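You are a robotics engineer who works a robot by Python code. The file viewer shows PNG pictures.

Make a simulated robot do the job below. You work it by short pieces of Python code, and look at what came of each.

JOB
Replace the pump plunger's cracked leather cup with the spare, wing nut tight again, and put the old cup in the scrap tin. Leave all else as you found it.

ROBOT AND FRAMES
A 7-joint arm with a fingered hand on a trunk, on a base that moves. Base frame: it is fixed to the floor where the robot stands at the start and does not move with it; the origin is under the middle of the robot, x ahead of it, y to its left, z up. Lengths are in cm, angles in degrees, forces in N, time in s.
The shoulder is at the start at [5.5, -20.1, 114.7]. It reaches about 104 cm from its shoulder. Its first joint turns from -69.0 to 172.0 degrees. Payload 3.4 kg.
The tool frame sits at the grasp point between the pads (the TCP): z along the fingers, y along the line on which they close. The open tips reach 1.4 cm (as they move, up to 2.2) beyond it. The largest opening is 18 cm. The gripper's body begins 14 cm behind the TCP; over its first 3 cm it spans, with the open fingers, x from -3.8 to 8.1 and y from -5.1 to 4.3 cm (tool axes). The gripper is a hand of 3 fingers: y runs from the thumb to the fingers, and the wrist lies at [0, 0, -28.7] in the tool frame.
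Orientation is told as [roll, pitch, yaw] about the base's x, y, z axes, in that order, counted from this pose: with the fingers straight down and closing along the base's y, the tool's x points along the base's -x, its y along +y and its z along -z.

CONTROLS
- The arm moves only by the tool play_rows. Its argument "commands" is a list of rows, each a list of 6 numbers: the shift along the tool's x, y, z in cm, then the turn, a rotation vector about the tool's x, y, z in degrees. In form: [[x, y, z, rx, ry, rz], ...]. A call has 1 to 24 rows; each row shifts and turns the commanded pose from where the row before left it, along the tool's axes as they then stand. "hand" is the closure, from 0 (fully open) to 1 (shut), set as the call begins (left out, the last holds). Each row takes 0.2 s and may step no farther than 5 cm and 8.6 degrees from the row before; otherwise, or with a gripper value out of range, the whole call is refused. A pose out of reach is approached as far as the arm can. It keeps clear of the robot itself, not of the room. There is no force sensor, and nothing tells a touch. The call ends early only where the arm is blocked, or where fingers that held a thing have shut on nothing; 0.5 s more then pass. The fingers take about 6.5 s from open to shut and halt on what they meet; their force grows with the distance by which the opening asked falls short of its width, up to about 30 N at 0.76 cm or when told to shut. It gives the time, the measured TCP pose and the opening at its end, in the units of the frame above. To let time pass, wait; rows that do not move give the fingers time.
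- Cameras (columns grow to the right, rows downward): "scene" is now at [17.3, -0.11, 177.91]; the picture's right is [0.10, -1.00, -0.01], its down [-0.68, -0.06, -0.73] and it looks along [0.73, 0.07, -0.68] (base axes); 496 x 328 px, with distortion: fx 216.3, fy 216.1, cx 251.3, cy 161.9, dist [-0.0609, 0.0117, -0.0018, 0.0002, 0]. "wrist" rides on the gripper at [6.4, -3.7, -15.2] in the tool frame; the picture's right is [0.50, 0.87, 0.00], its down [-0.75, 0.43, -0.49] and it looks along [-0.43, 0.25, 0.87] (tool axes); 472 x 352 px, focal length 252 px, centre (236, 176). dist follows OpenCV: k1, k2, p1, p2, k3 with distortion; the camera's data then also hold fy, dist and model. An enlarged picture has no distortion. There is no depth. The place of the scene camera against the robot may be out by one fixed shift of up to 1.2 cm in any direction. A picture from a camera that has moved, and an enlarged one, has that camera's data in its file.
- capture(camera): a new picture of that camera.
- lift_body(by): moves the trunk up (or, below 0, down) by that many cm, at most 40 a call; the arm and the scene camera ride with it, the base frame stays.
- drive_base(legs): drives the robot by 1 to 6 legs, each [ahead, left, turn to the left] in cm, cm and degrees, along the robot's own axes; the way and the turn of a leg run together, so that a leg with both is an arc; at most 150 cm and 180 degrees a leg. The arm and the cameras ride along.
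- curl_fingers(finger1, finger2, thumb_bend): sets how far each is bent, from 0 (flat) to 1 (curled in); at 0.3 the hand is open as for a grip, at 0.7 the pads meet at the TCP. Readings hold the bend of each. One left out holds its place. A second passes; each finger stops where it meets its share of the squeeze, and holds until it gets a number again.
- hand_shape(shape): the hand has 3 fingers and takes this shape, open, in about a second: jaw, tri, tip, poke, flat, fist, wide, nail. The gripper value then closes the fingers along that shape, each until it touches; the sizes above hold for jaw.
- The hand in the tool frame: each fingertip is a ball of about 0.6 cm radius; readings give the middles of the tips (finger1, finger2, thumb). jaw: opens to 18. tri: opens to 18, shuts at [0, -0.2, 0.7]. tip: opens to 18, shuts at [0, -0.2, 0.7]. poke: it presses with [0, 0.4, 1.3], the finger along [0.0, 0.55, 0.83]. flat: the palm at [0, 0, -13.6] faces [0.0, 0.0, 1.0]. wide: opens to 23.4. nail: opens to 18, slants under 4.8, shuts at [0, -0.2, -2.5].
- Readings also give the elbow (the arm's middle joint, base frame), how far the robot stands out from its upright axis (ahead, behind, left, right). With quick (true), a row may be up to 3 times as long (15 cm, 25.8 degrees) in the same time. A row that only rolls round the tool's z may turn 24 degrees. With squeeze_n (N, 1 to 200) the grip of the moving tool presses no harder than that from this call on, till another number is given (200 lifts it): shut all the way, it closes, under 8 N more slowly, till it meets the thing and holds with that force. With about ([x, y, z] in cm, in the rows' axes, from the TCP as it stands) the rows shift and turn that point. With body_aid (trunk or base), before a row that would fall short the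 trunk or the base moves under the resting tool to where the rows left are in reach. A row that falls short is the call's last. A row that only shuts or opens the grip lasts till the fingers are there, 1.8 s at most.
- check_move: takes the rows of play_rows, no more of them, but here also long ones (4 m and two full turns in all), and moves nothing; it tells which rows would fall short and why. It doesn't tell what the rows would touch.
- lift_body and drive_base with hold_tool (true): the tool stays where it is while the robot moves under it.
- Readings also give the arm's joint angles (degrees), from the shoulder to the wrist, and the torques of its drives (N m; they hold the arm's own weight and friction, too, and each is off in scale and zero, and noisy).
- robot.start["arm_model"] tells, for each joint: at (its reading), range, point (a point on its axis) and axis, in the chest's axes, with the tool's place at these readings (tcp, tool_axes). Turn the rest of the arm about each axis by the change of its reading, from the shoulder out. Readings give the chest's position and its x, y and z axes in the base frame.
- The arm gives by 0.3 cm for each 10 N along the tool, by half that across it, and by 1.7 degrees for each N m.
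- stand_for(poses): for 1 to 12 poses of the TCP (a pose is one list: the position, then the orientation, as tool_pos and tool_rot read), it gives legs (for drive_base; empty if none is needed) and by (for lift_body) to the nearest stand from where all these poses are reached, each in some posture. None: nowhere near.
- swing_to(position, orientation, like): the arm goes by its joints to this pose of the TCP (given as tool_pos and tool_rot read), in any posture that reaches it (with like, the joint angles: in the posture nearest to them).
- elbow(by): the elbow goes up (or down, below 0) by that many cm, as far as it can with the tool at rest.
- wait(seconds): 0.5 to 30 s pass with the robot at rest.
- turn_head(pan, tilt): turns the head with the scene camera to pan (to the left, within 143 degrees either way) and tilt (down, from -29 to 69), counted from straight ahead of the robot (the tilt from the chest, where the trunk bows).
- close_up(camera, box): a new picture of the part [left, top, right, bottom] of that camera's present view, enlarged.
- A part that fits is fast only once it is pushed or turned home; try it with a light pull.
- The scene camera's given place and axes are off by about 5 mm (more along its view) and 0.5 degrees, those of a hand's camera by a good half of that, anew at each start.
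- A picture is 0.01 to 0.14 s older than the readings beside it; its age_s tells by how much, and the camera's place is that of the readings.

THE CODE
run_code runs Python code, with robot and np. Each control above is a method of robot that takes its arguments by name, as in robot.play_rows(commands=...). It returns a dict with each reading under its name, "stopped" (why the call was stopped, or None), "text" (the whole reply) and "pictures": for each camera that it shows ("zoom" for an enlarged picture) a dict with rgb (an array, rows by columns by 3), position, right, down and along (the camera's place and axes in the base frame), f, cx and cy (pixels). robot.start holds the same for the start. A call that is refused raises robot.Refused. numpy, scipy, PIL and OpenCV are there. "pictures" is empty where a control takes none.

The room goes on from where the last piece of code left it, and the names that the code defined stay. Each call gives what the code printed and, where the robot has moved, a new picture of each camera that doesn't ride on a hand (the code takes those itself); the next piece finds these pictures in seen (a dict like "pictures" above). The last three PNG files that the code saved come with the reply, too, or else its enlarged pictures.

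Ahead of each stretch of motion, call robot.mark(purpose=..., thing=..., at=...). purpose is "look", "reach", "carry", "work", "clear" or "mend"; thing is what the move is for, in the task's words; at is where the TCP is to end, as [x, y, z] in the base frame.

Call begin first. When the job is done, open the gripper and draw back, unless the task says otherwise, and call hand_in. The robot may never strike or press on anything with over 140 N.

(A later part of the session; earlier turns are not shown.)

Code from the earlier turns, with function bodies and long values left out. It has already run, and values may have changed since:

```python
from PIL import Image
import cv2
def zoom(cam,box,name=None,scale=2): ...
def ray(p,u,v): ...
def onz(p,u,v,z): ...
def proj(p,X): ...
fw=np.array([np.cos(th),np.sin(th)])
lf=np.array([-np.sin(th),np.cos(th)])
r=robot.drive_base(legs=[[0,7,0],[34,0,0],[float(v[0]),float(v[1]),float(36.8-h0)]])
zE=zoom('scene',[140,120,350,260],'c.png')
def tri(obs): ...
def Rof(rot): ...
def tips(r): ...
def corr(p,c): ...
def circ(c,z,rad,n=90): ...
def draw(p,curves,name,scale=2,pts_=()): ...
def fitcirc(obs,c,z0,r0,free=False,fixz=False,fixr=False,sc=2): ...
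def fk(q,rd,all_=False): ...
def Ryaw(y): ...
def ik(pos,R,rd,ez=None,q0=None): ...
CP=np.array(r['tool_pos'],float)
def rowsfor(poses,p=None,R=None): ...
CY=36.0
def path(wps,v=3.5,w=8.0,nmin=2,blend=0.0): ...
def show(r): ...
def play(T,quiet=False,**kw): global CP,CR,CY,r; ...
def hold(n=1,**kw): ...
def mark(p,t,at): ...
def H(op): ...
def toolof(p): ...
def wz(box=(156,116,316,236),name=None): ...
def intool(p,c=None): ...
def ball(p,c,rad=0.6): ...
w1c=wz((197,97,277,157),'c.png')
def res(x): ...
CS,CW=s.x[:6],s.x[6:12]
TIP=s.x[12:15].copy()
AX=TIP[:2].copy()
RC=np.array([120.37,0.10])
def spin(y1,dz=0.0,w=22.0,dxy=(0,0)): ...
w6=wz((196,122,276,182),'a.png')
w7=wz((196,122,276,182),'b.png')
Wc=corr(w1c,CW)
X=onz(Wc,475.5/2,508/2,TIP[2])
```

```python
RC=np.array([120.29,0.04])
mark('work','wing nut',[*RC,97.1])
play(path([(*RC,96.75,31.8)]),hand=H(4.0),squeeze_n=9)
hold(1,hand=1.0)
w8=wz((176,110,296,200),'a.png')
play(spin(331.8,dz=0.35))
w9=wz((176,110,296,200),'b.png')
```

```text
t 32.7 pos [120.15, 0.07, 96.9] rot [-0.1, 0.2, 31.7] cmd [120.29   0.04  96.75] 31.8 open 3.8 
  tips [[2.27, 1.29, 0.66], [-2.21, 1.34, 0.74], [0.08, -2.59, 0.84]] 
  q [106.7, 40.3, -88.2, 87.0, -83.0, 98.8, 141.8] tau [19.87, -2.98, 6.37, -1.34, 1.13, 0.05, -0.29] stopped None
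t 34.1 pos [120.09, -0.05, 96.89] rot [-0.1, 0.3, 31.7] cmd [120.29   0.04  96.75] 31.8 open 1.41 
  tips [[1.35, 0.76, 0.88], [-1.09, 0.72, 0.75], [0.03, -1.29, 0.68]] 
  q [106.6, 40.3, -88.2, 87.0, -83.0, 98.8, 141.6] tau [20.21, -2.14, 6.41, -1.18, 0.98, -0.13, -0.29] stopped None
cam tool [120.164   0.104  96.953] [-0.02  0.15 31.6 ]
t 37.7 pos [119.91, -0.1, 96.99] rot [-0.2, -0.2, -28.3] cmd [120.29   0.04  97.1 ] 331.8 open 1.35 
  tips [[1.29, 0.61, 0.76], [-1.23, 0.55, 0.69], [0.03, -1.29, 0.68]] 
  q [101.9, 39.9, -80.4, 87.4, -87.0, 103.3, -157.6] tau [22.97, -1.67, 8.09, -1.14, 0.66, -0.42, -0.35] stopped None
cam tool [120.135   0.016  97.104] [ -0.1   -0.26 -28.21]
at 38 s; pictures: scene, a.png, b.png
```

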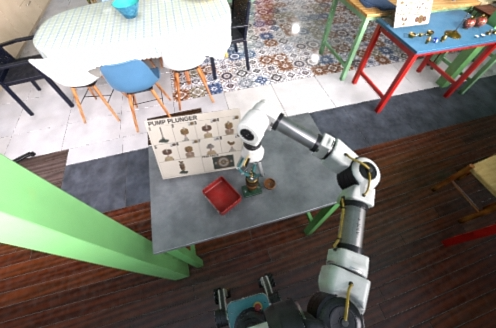

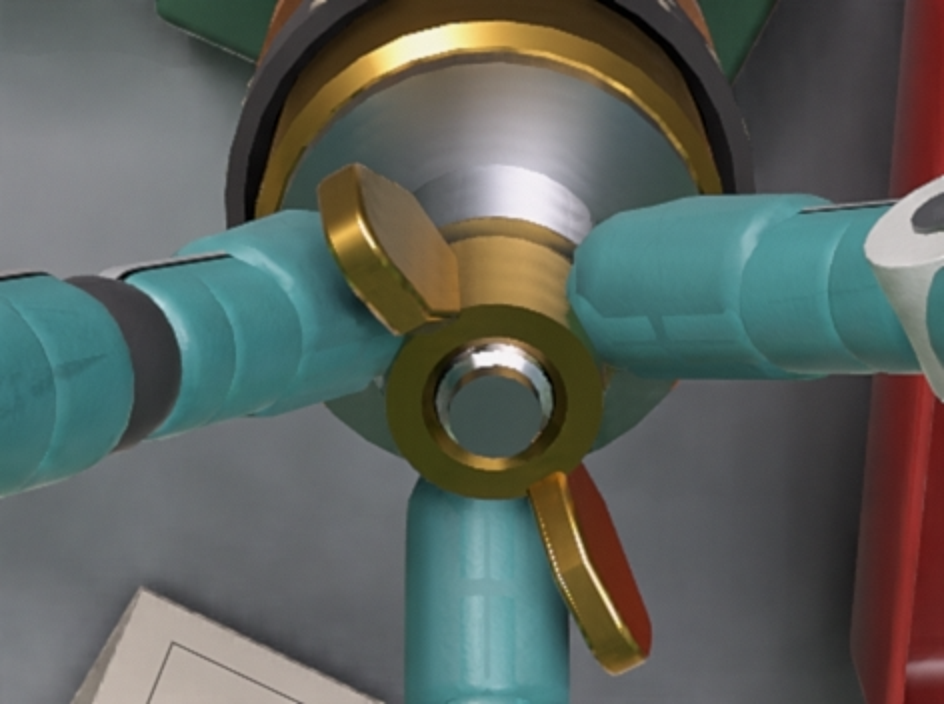

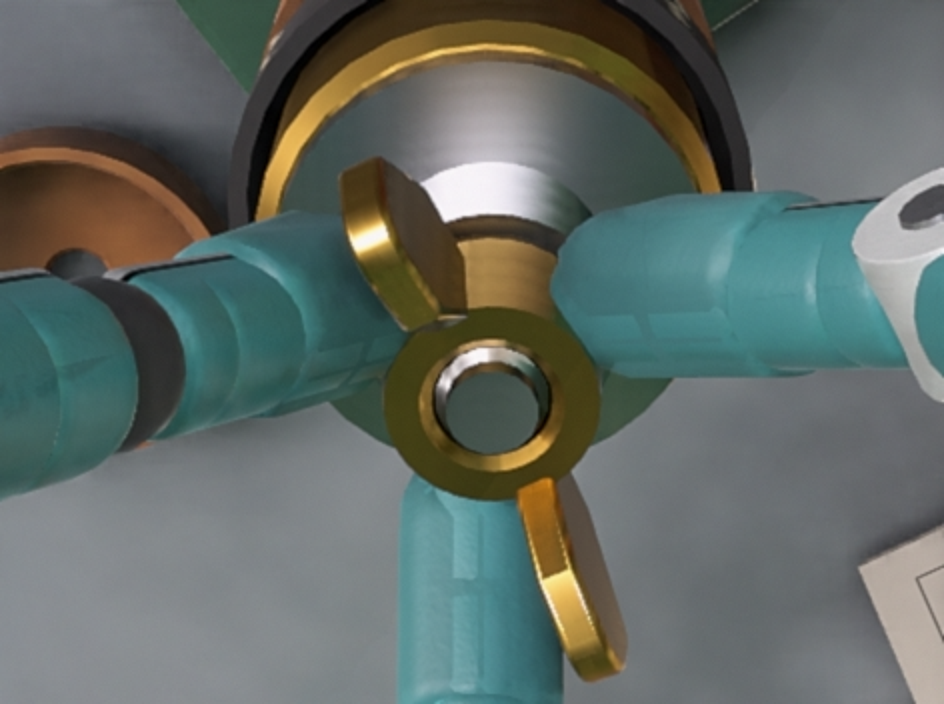

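```python
def wingang(p,a,b,z):
    Wc=corr(p,CW);a,b=[onz(Wc,u/2,v/2,z) for u,v in (a,b)];return np.degrees(np.arctan2(*(a-b)[1::-1]))%180
print(wingang(w8,(347,240),(600,615),98.1),wingang(w9,(368,235),(580,625),98.2))
def unstroke(y0,z0,turn=300,dz=0.4):
    mark('work','wing nut',[*RC,z0+dz])
    hold(1,hand=H(6.0),quiet=True)
    play(spin(y0,dz=z0-CP[2],dxy=RC-CP[:2]),quiet=True)
    hold(1,hand=1.0,squeeze_n=9)
    a=wz((176,110,296,200))
    play(spin(y0+turn,dz=dz))
    return a,wz((176,110,296,200))
def pair(ps,name='a.png',sc=1.5):
    im=np.concatenate([p['rgb'] for p in ps],1);Image.fromarray(cv2.resize(im,None,fx=sc,fy=sc,interpolation=cv2.INTER_CUBIC)).save(name)
y0=wingang(w9,(368,235),(580,625),98.2)%60
a,b=unstroke(y0,96.9);pair([a,b])
```

```text
92.64100065953377 27.61456780257612
t 45.7 pos [120.24, 0.02, 97.03] rot [0.2, -0.1, 27.7] cmd [120.29   0.04  96.9 ] 27.6 open 1.6 
  tips [[1.25, 0.83, 0.67], [-0.96, 0.82, 0.65], [0.01, -1.22, 0.73]] 
  q [107.5, 40.6, -89.1, 87.3, -82.4, 98.1, 145.6] tau [20.56, -2.47, 6.47, -0.67, 1.41, 0.0, -0.28] stopped None
cam tool [120.164   0.004  97.025] [ 0.23 -0.08 27.74]
t 49.4 pos [120.2, -0.03, 97.22] rot [-0.3, -0.2, -32.1] cmd [120.29   0.04  97.3 ] 327.6 open 1.49 
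  tips [[1.46, 0.69, 0.76], [-0.82, 0.63, 0.76], [0.01, -1.22, 0.73]] 
  q [102.5, 39.9, -81.1, 87.0, -86.6, 103.1, -154.1] tau [22.06, -3.51, 8.14, -0.29, 2.16, -0.38, -0.36] stopped None
cam tool [120.301   0.069  97.35 ] [ -0.27  -0.24 -32.06]
at 49 s; pictures: scene, a.png
```

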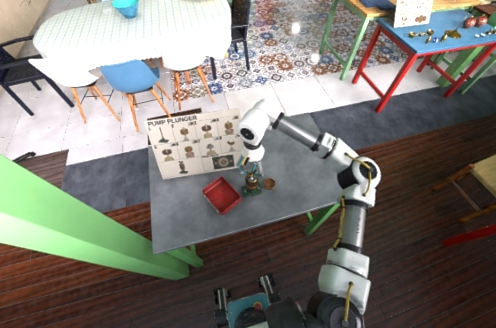

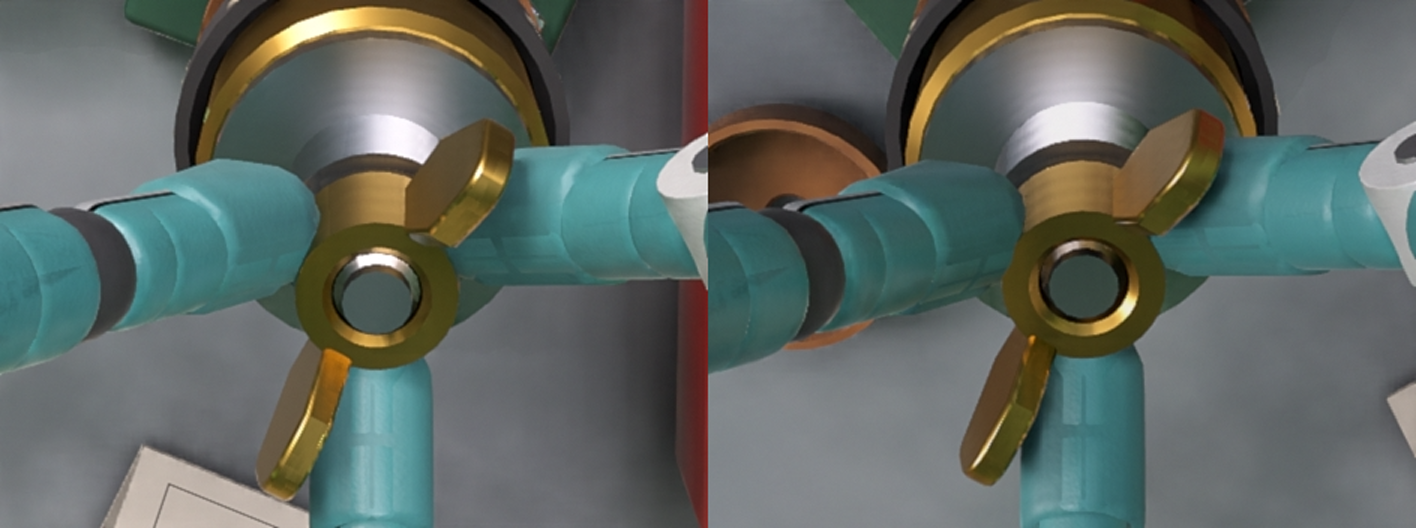

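```python
wa=wingang(b,((1205-708)/1.5*2,165/1.5*2),((1000-708)/1.5*2,455/1.5*2),98.4);print(wa)
a,b=unstroke(wa%60,97.05,dz=0.45);pair([a,b])
c=wz((198,122,278,182),'b.png')
```

```text
146.1248151516967
t 56.8 pos [119.97, -0.07, 97.12] rot [0.1, 0.1, 26.2] cmd [120.29   0.04  97.05] 26.1 open 1.43 
  tips [[1.22, 0.66, 0.73], [-1.28, 0.67, 0.68], [-0.08, -1.35, 0.62]] 
  q [107.1, 40.5, -88.4, 87.3, -82.7, 98.7, 147.3] tau [20.17, -2.93, 6.72, -1.57, 0.92, -0.35, -0.31] stopped None
cam tool [120.053   0.042  97.199] [ 0.04 -0.05 26.15]
t 60.4 pos [119.97, 0.23, 97.36] rot [0.0, 0.3, -33.6] cmd [120.29   0.04  97.5 ] 326.1 open 1.41 
  tips [[1.13, 0.58, 0.79], [-1.23, 0.6, 0.72], [0.06, -1.37, 0.68]] 
  q [102.1, 40.0, -80.2, 87.2, -86.7, 103.2, -152.4] tau [23.76, -1.23, 8.54, -1.29, 0.55, -0.19, -0.38] stopped None
cam tool [120.061   0.074  97.488] [  0.09   0.08 -33.69]
cam tool [120.061   0.074  97.488] [  0.09   0.08 -33.69]
at 60 s; pictures: scene, a.png, b.png
```

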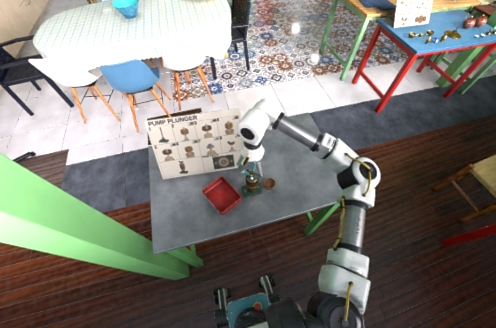

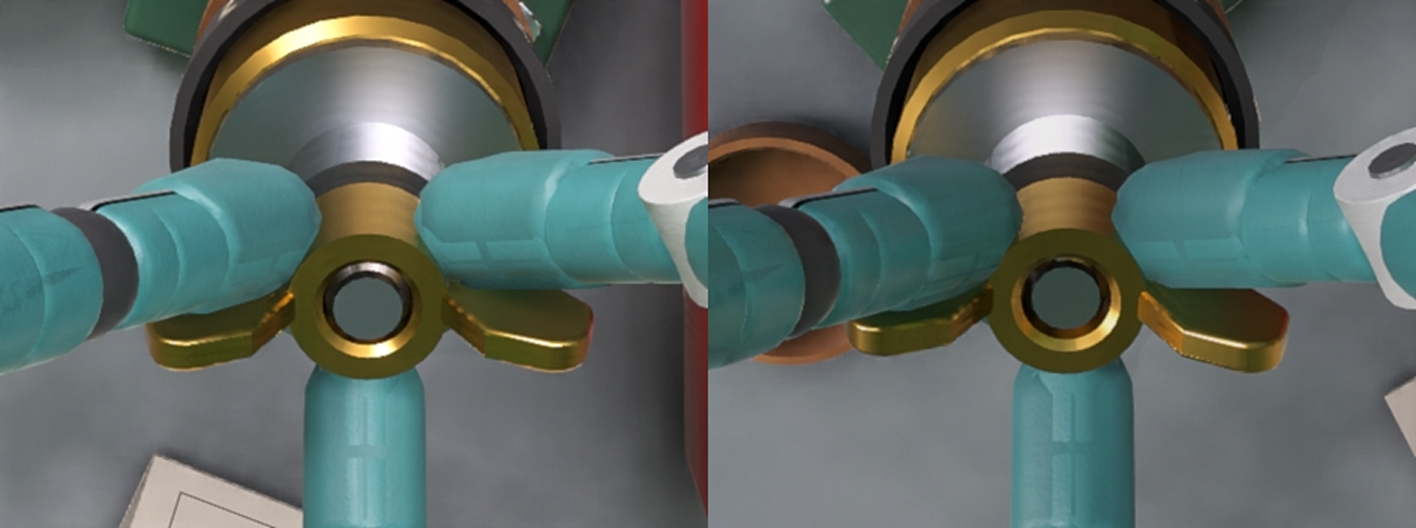

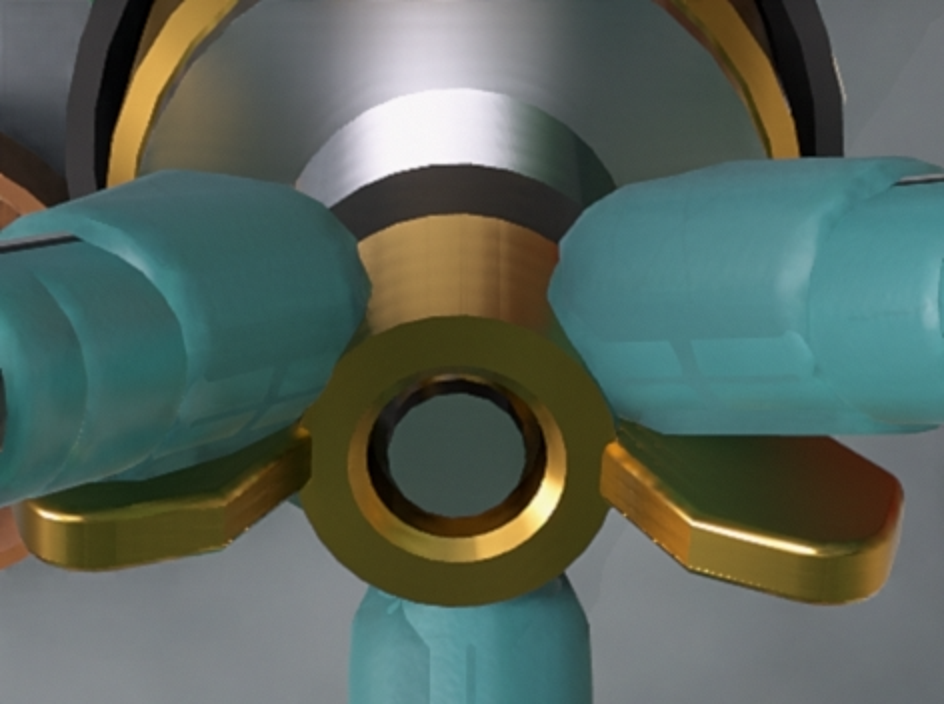

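```python
wa=wingang(c,(90,545),(810,578),98.5);print(wa)
NT=[c]
a,b=unstroke(wa%60,97.18,turn=303,dz=0.45)
c=wz((198,122,278,182),'b.png');NT.append(c)
```

```text
83.21161409232391
t 67.9 pos [119.98, 0.11, 97.21] rot [-0.1, 0.0, 23.6] cmd [120.29   0.04  97.18] 23.2 open 1.59 
  tips [[1.22, 0.87, 0.68], [-1.14, 0.6, 0.65], [0.0, -1.39, 0.67]] 
  q [107.0, 40.4, -87.8, 87.1, -82.8, 99.2, 150.0] tau [20.0, -2.04, 6.23, -1.06, 0.99, 0.02, -0.32] stopped None
cam tool [120.102   0.054  97.251] [ 0.15  0.09 23.45]
t 71.7 pos [120.13, -0.05, 97.8] rot [0.0, 0.1, -33.4] cmd [120.29   0.04  97.63] 326.2 open 1.59 
  tips [[1.26, 0.67, 0.82], [-1.0, 0.71, 0.8], [0.04, -1.28, 0.67]] 
  q [102.7, 39.9, -80.8, 86.7, -86.3, 103.2, -152.9] tau [20.3, -2.52, 6.41, -0.7, 0.93, -0.17, -0.33] stopped None
cam tool [120.277  -0.018  97.809] [  0.11  -0.02 -33.41]
cam tool [120.277  -0.018  97.809] [  0.11  -0.02 -33.41]
at 72 s; pictures: scene, b.png
```

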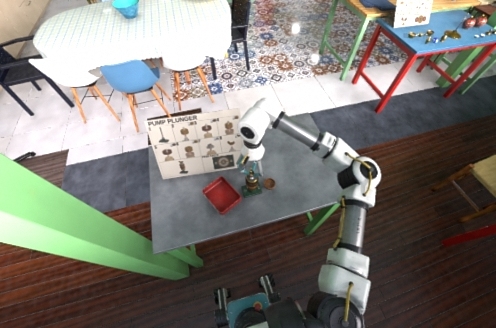

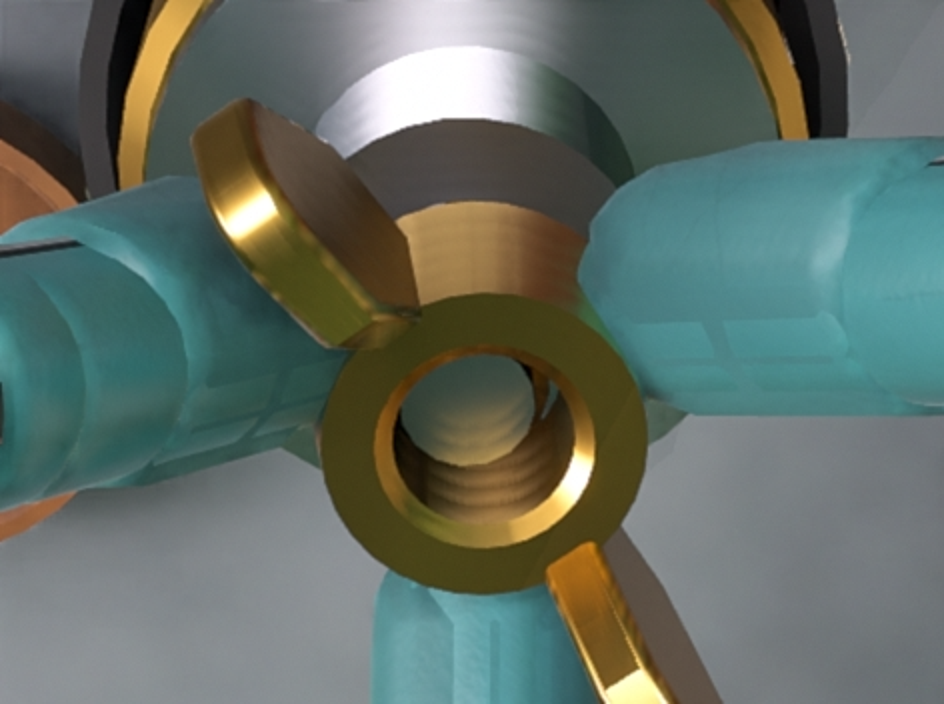

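```python
E=corr(zE,CS)
e1,e2=onz(E,72/2,611/2,80.2),onz(E,860/2,395/2,80.2);print(e1,e2,[(e[:2]-AX)@fw for e in (e1,e2)])
def spot(a,l): return RC+a*fw+l*lf
NUT=spot(-7,-24);WASH=spot(-8,-15.5);BRASS=spot(2,-19)
print(NUT,WASH,BRASS)
mark('carry','wing nut',[*NUT,81.7])
play(path([(*RC,100.0,CY)],v=1.0))
c=wz((198,112,278,172),'a.png');n_up=c
if r['opening']>1.2:
    play(path([(*(RC*.35+NUT*.65),100.3,265),(*NUT,88,230),(*NUT,82.4,230)],v=3.0,blend=6))
    n_dn=wz((176,110,296,200),'b.png')
    wf=robot.capture(camera='wrist')['pictures']['wrist'];draw(corr(wf,CW),[circ([126.15,-6.78],81.68,2.8),circ(AX,93.94,2.2)],'c.png')
```

```text
[78.27049267 28.47482598 80.2       ] [124.4538278  -34.63978771  80.2       ] [np.float64(-16.6152575023151), np.float64(-17.441955263733323)]
[129.06144677 -23.37071809] [123.16901481 -17.16352504] [133.27291111 -13.97584885]
t 73.0 pos [120.06, 0.07, 99.98] rot [0.0, 0.1, -33.4] cmd [120.29   0.04 100.  ] 326.2 open 1.61 
  tips [[1.22, 0.79, 0.67], [-1.06, 0.69, 0.69], [-0.02, -1.43, 0.71]] 
  q [104.4, 39.2, -80.0, 85.4, -85.3, 105.2, -153.1] tau [20.93, -2.54, 6.53, -1.08, 1.15, 0.07, -0.29] stopped None
cam tool [120.132   0.161 100.149] [ -0.03   0.09 -33.53]
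t 76.6 pos [128.96, -23.43, 82.34] rot [0.1, -0.1, -129.5] cmd [129.06 -23.37  82.4 ] 230.0 open 1.58 
  tips [[1.29, 0.68, 0.65], [-1.09, 0.57, 0.73], [-0.02, -1.43, 0.71]] 
  q [94.9, 72.7, -91.8, 96.7, -91.4, 86.6, -80.5] tau [13.93, -0.77, 6.41, 0.49, 0.98, -0.08, -0.28] stopped None
cam tool [128.981 -23.438  82.53 ] [   0.05   -0.24 -129.41]
at 77 s; pictures: scene, a.png, b.png, c.png
```

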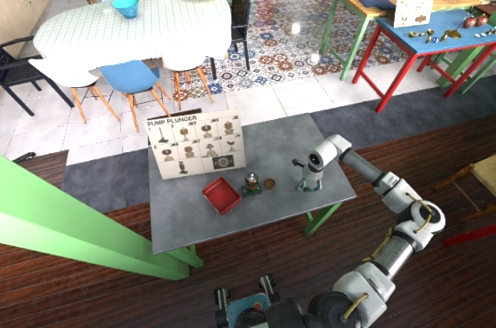

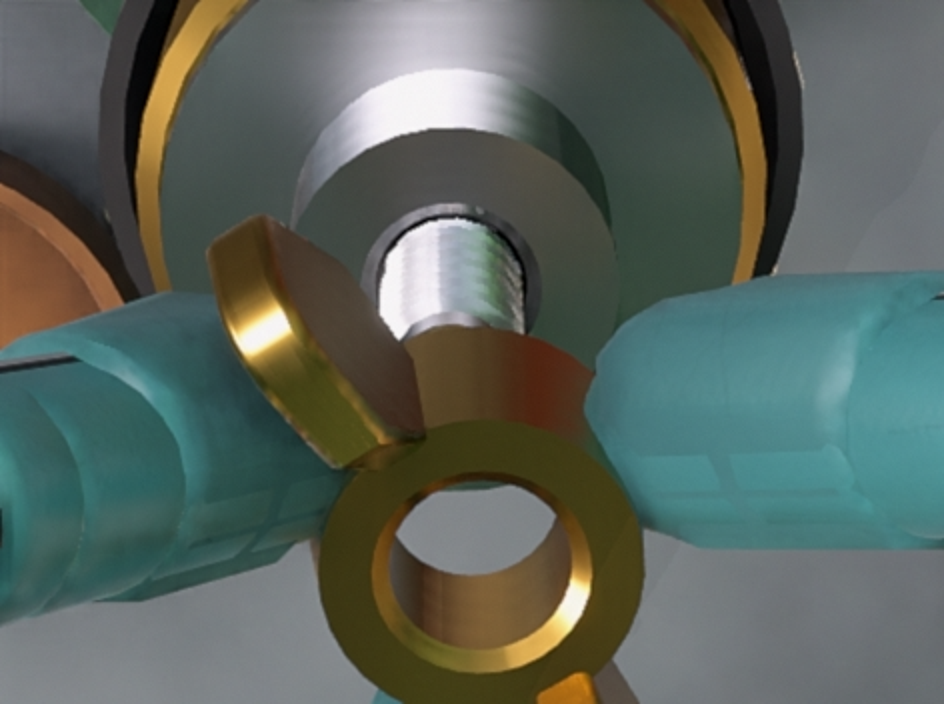

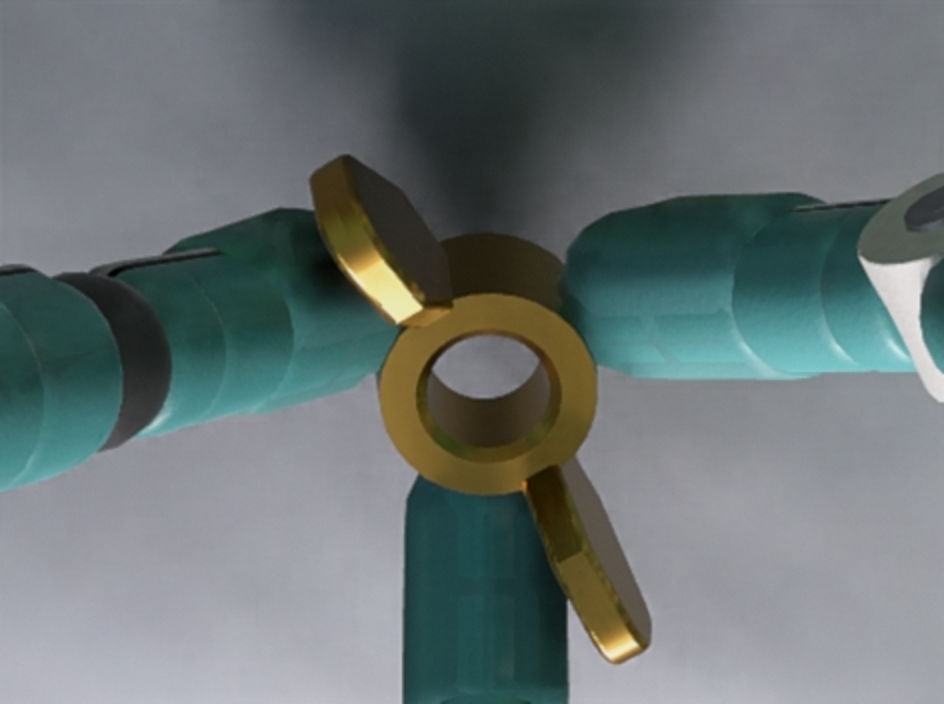

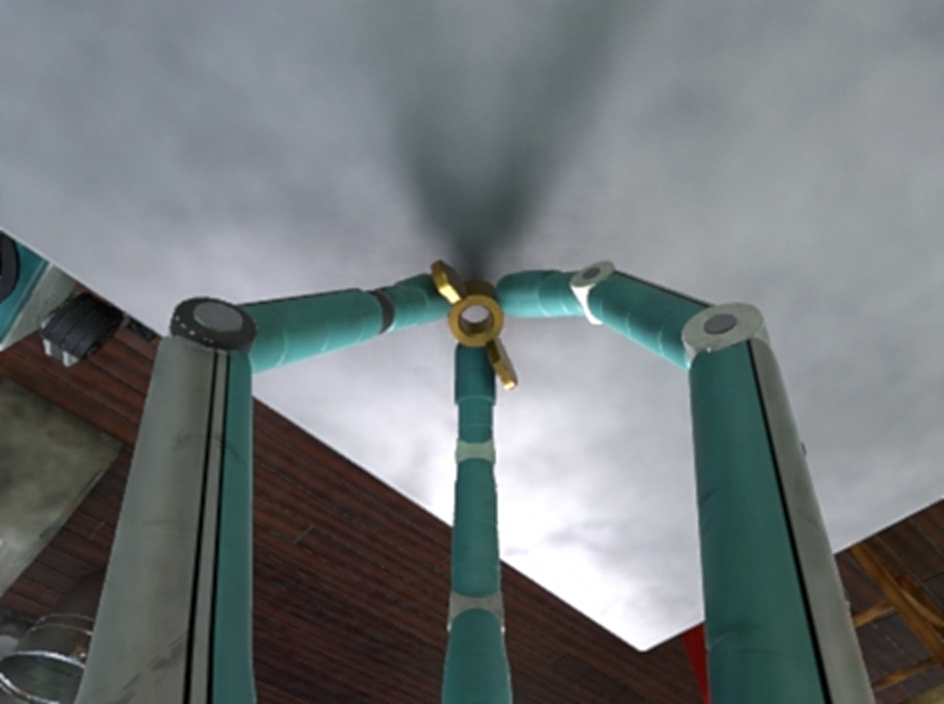

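```python
T=intool(n_dn);print(fitcirc([(T,[(488,293),(380,396),(597,396),(488,494)])],np.zeros(2),0.1,0.943,free=True,fixr=True))
mark('carry','wing nut',[*NUT,81.65])
play(path([(*NUT,81.6,230)],v=0.4))
n_dn2=wz((176,110,296,200),'a.png')
sn=zoom('scene',[285,168,325,195],'b.png')
```

```text
{'z': 0.05, 'r': 0.943, 'c': array([ 0.049, -0.001]), 'err': 0.8}
t 77.9 pos [128.85, -23.33, 81.67] rot [0.1, -0.1, -129.5] cmd [129.06 -23.37  81.6 ] 230.0 open 1.62 
  tips [[1.25, 0.67, 0.7], [-1.09, 0.57, 0.73], [-0.02, -1.43, 0.71]] 
  q [94.2, 72.6, -92.0, 96.6, -91.7, 85.7, -80.4] tau [13.78, -0.45, 6.52, 0.48, 1.0, -0.1, -0.31] stopped None
cam tool [128.789 -23.211  81.751] [   0.11   -0.12 -129.53]
at 78 s; pictures: scene, a.png, b.png
```

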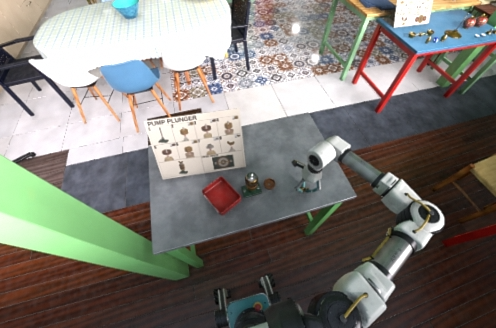

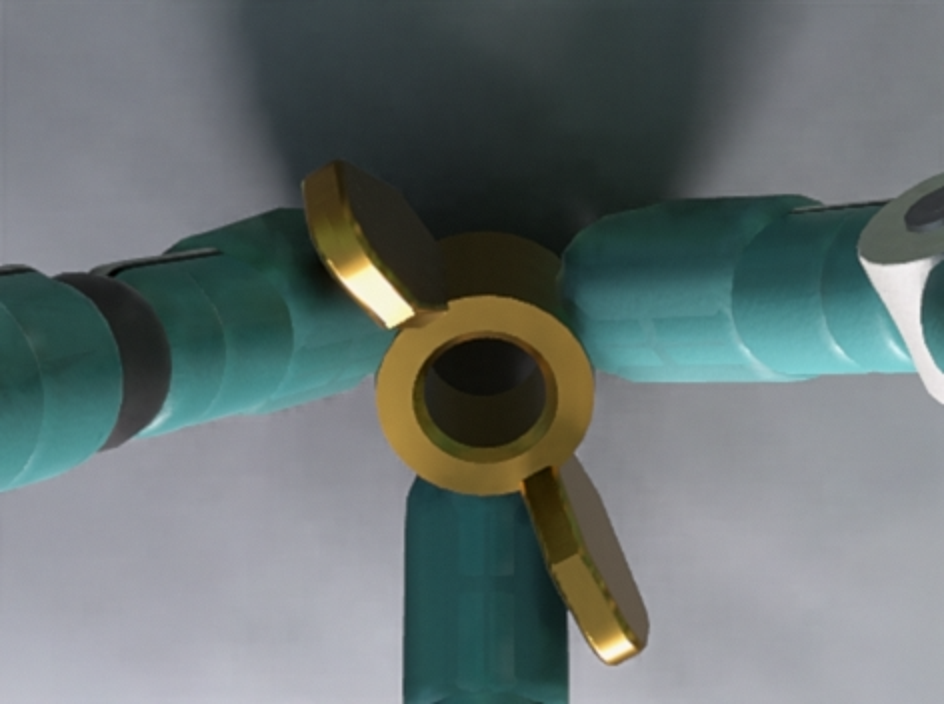

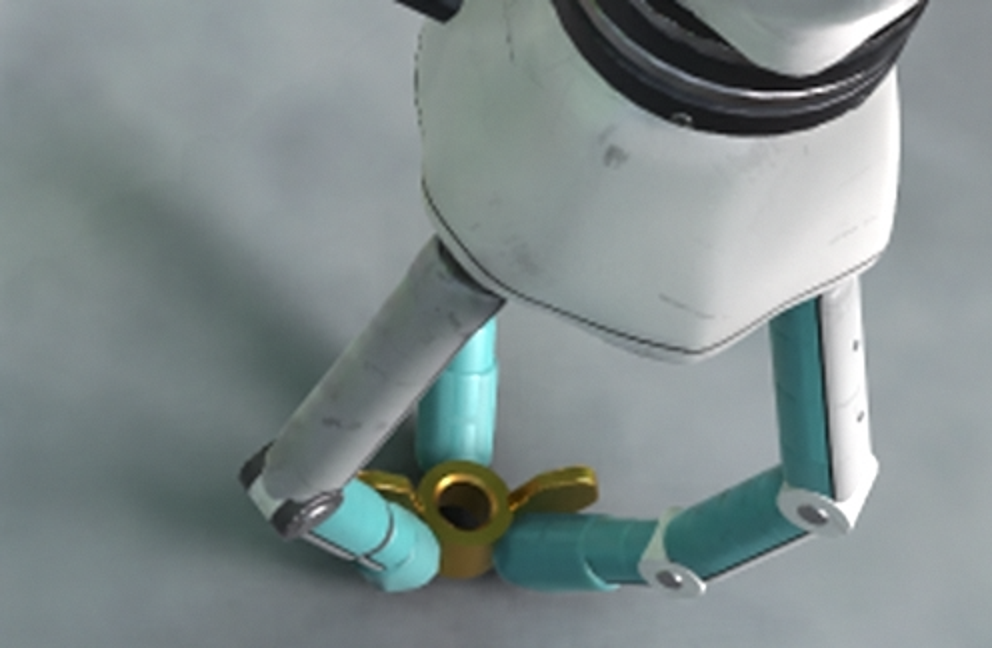

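```python
mark('clear','wing nut',[*NUT,86])
hold(1,hand=H(4.6))
n_rel=wz((176,110,296,200),'a.png')
mark('reach','washer',[*RC,95.5])
play(path([(*NUT,90,230),(*(RC*.5+NUT*.5),101.5,230),(*RC,101.5,230),(*RC,96.8,230)],v=3.2,blend=5))
w10=wz((176,100,296,190),'b.png')
s10=zoom('scene',[232,164,272,191],'c.png')
```

```text
t 79.3 pos [128.85, -23.37, 81.66] rot [0.1, -0.1, -129.5] cmd [129.06 -23.37  81.6 ] 230.0 open 4.55 
  tips [[2.5, 1.4, 0.72], [-2.49, 1.49, 0.73], [-0.05, -2.9, 0.71]] 
  q [94.2, 72.7, -92.0, 96.6, -91.7, 85.7, -80.4] tau [14.06, -0.97, 6.37, 0.21, 1.04, -0.03, -0.3] stopped None
cam tool [128.794 -23.246  81.739] [   0.09   -0.11 -129.54]
t 82.8 pos [119.88, -0.07, 96.83] rot [0.1, -0.1, -129.5] cmd [120.29   0.04  96.8 ] 230.0 open 4.55 
  tips [[2.5, 1.4, 0.72], [-2.49, 1.49, 0.73], [-0.05, -2.9, 0.71]] 
  q [104.9, 40.5, -85.1, 87.5, -84.6, 100.4, -56.7] tau [20.1, -1.92, 6.26, -0.54, 0.9, -0.1, -0.36] stopped None
cam tool [120.055  -0.121  97.017] [   0.06   -0.2  -129.46]
at 83 s; pictures: scene, a.png, b.png, c.png
```

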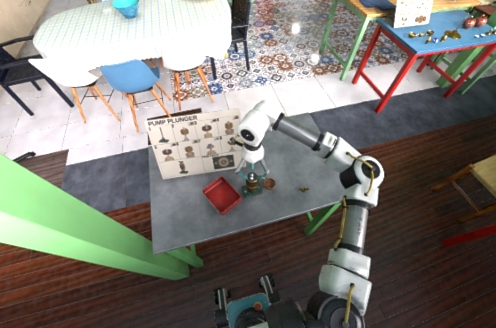

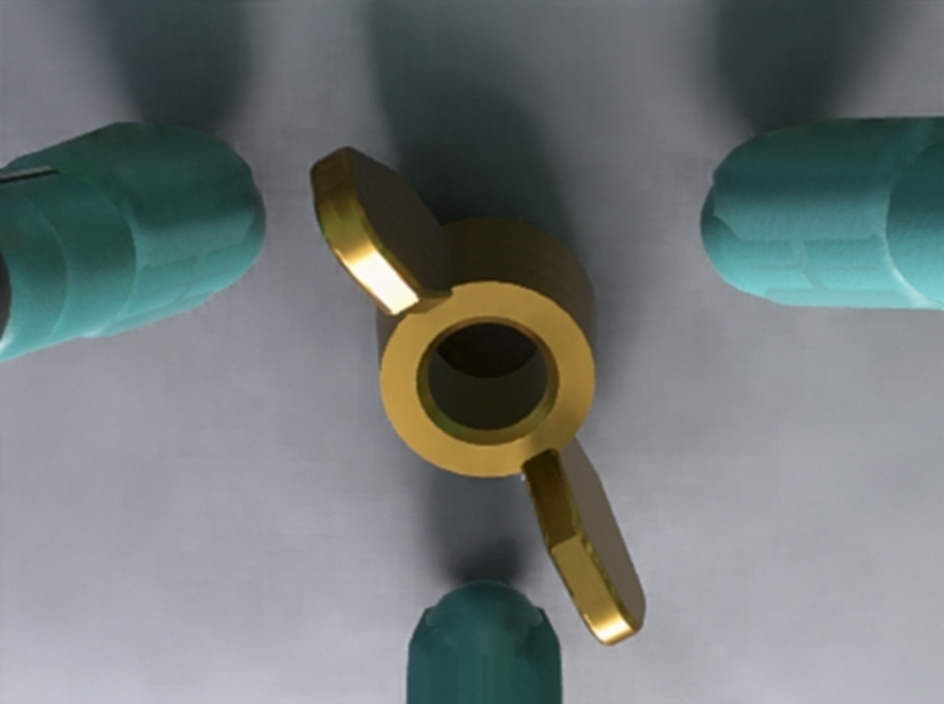

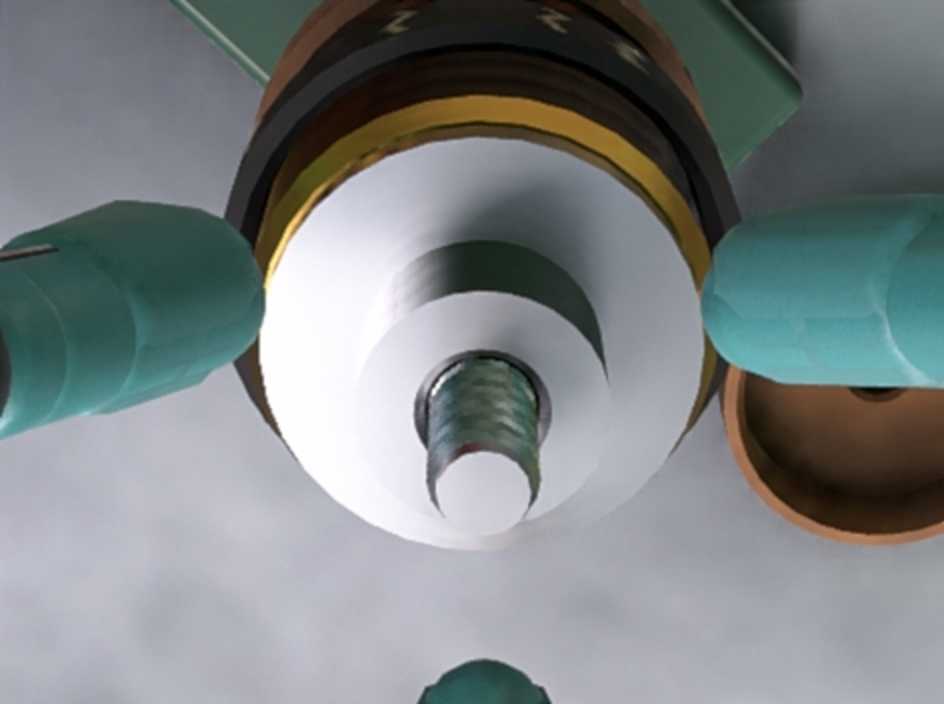

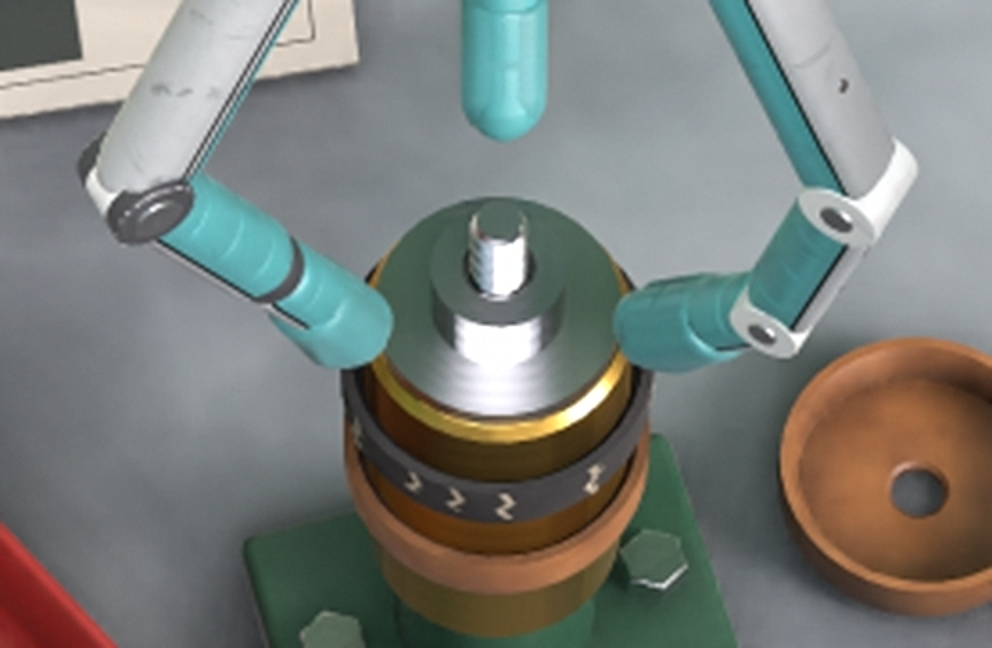

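```python
T=intool(n_rel);print('nut',fitcirc([(T,[(488,280),(380,381),(595,381),(488,477)])],np.zeros(2),0.3,0.943,free=True,fixr=True))
T=intool(w10);print('washer',fitcirc([(T,[(485,137),(259,350),(707,350),(485,549),(330,195),(640,195)])],np.zeros(2),3,2.2,free=True,fixr=True))
t,R=toolof(w10);X=onz(corr(w10,CW),484/2,493/2,TIP[2]);print(X,X-t,R.T@(X-t))
mark('reach','washer',[*RC,95.5])
play(path([(RC[0]+.05,RC[1]+.1,95.35,230)],v=0.8),hand=H(3.2),quiet=True)
hold(1,hand=1.0,squeeze_n=7)
w11=wz((176,110,296,200),'a.png')
```

```text
nut {'z': 0.36, 'r': 0.943, 'c': array([ 0.041, -0.004]), 'err': 0.3}
washer {'z': 2.97, 'r': 2.2, 'c': array([-0.058,  0.028]), 'err': 1.0}
[120.02514118  -0.20390975  97.06684279] [-0.02983753 -0.08299256  0.05018885] [-0.08320998  0.02974991 -0.04986257]
t 85.0 pos [120.17, 0.11, 95.33] rot [0.1, -0.1, -129.5] cmd [120.34   0.14  95.35] 230.0 open 2.76 
  tips [[1.76, 1.13, 0.68], [-1.94, 1.12, 0.79], [0.02, -1.96, 0.68]] 
  q [103.7, 40.5, -85.5, 87.8, -85.4, 99.3, -56.7] tau [19.95, -2.44, 6.24, -0.78, 0.89, -0.08, -0.27] stopped None
cam tool [120.02    0.011  95.517] [   0.12   -0.25 -129.53]
at 85 s; pictures: scene, a.png
```

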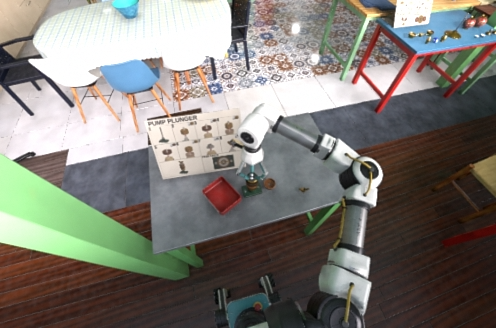

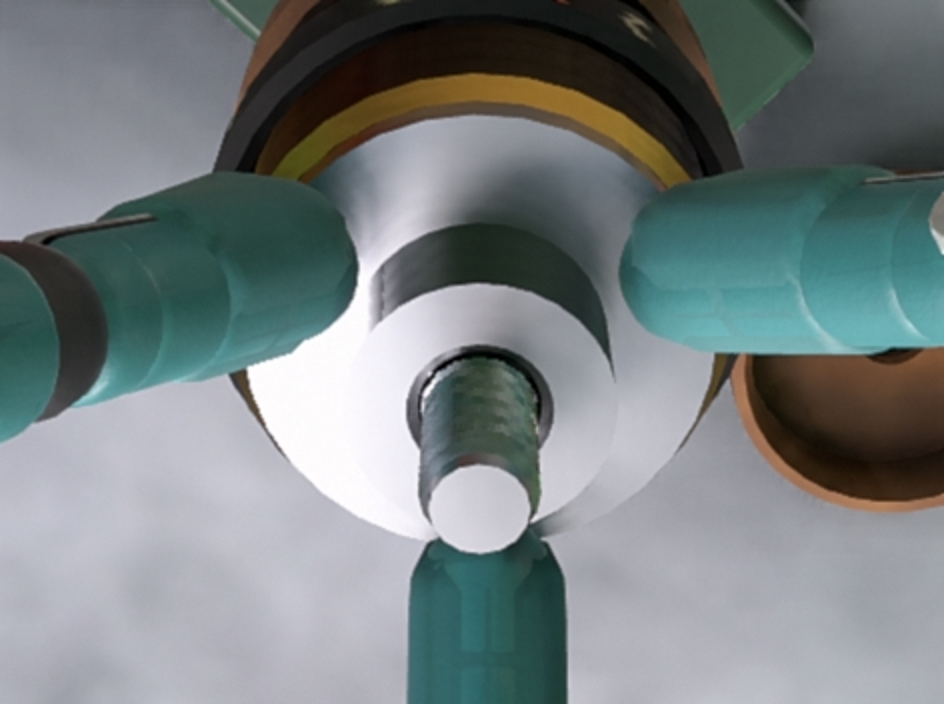

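```python
hold(2)
w11=wz((176,110,296,200),'a.png')
```

```text
t 86.0 pos [120.17, 0.11, 95.34] rot [0.1, -0.1, -129.5] cmd [120.34   0.14  95.35] 230.0 open 2.81 
  tips [[1.76, 1.13, 0.68], [-1.94, 1.12, 0.79], [0.02, -1.96, 0.68]] 
  q [103.7, 40.5, -85.5, 87.8, -85.4, 99.3, -56.7] tau [20.45, -2.08, 6.18, -0.78, 0.88, -0.07, -0.32] stopped None
cam tool [120.028   0.01   95.517] [   0.15   -0.23 -129.53]
at 86 s; pictures: scene, a.png
```

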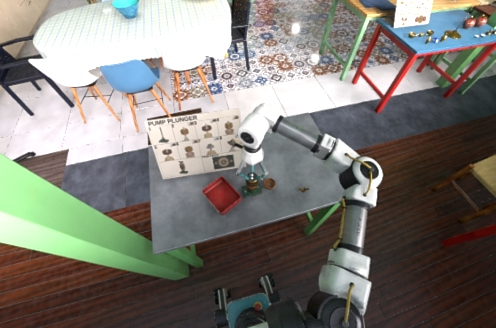

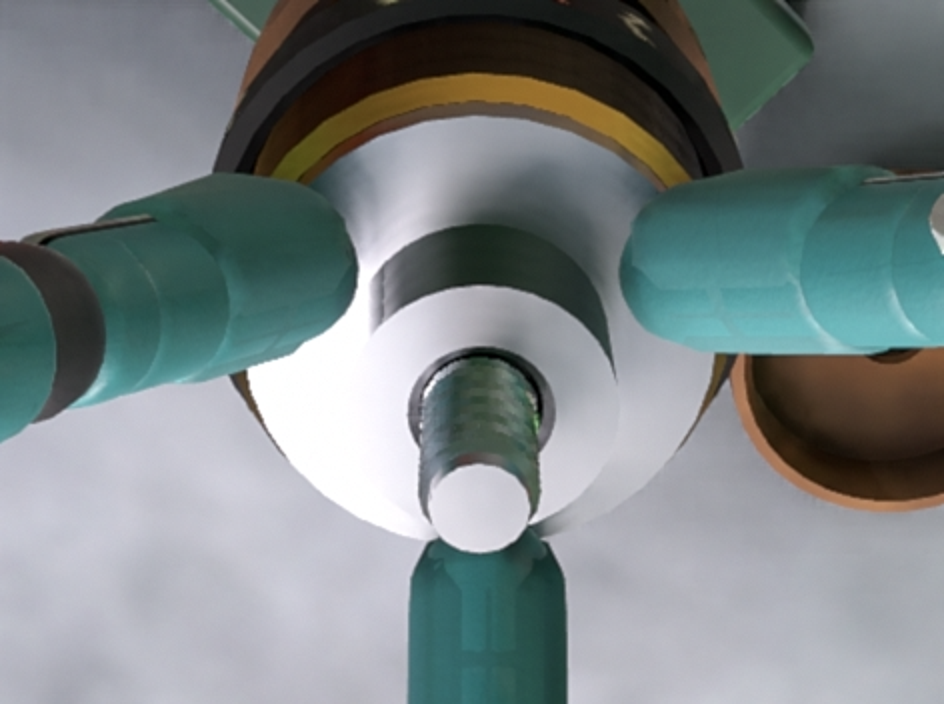

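```python
T=intool(w11);print('washer',fitcirc([(T,[(480,115),(330,172),(635,172),(255,400),(330,500),(690,425),(600,518)])],np.zeros(2),1.5,2.2,free=True,fixr=True))
mark('reach','washer',[*RC,95.7])
play([(CP[0],CP[1],95.63,230)]*3,hand=1.0,squeeze_n=9)
w11=wz((176,110,296,200),'a.png')
```

```text
washer {'z': 1.69, 'r': 2.2, 'c': array([-0.226,  0.073]), 'err': 1.8}
t 86.8 pos [120.07, 0.12, 95.59] rot [0.1, -0.2, -129.5] cmd [120.34   0.14  95.63] 230.0 open 2.77 
  tips [[1.76, 1.11, 0.76], [-1.94, 1.12, 0.79], [0.02, -1.96, 0.68]] 
  q [103.8, 40.5, -85.4, 87.6, -85.3, 99.6, -56.7] tau [21.45, -2.53, 7.0, -1.28, 0.85, -0.2, -0.32] stopped None
cam tool [120.011   0.02   95.743] [   0.07   -0.25 -129.57]
at 87 s; pictures: scene, a.png
```

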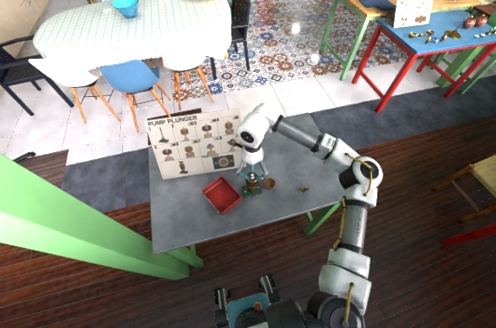

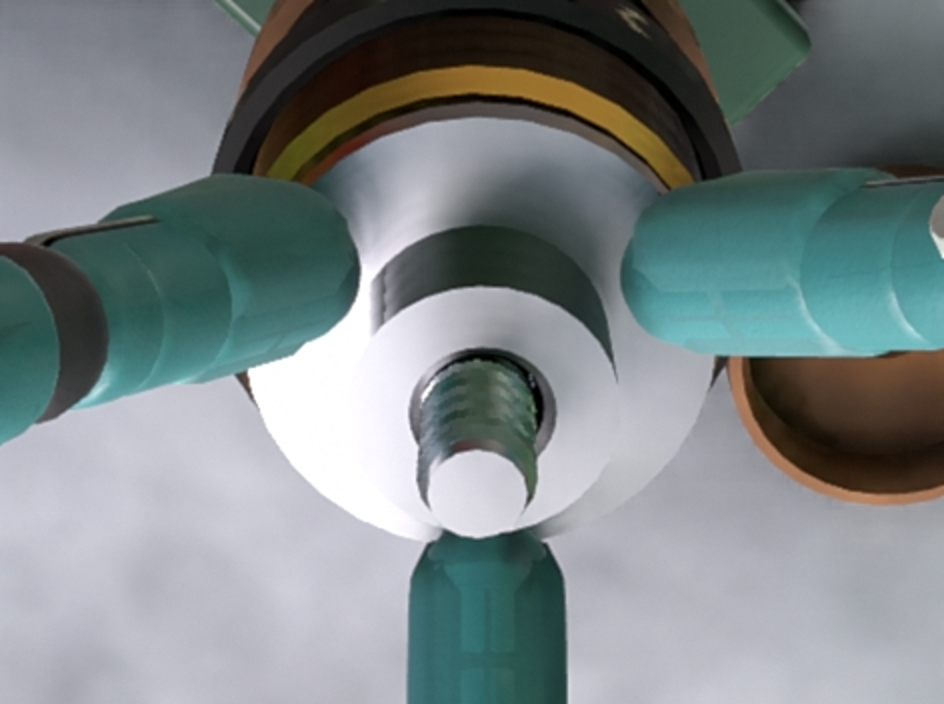

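```python
mark('carry','washer',[*WASH,82.0])
play(path([(RC[0]+.02,RC[1]+.03,100.5,230)],v=1.0))
w12=wz((176,90,296,180),'a.png');s12=zoom('scene',[232,156,272,183],'b.png');r12=r
if r['opening']>2.2:
    play(path([(*(RC*.3+WASH*.7),100.8,230),(*WASH,90,230),(*WASH,82.5,230)],v=3.0,blend=5))
    w13=wz((176,110,296,200),'c.png')
```

```text
t 88.7 pos [120.01, 0.09, 100.4] rot [0.0, -0.1, -129.5] cmd [120.31   0.07 100.5 ] 230.0 open 2.77 
  tips [[1.76, 1.11, 0.76], [-1.94, 1.12, 0.79], [0.02, -1.96, 0.68]] 
  q [107.4, 39.3, -83.5, 85.3, -83.1, 103.8, -57.2] tau [21.28, -2.89, 6.5, -1.58, 1.15, 0.04, -0.29] stopped None
cam tool [120.073   0.166 100.591] [   0.16   -0.09 -129.45]
t 91.7 pos [123.0, -17.05, 82.69] rot [0.0, -0.1, -129.5] cmd [123.17 -17.16  82.5 ] 230.0 open 2.77 
  tips [[1.76, 1.11, 0.76], [-1.94, 1.12, 0.79], [0.02, -1.96, 0.68]] 
  q [92.7, 66.4, -89.3, 103.5, -92.6, 87.6, -67.3] tau [15.07, -0.77, 6.81, 0.16, 1.08, -0.02, -0.28] stopped None
cam tool [122.983 -17.019  82.65 ] [   0.13   -0.18 -129.38]
at 92 s; pictures: scene, a.png, b.png, c.png
```

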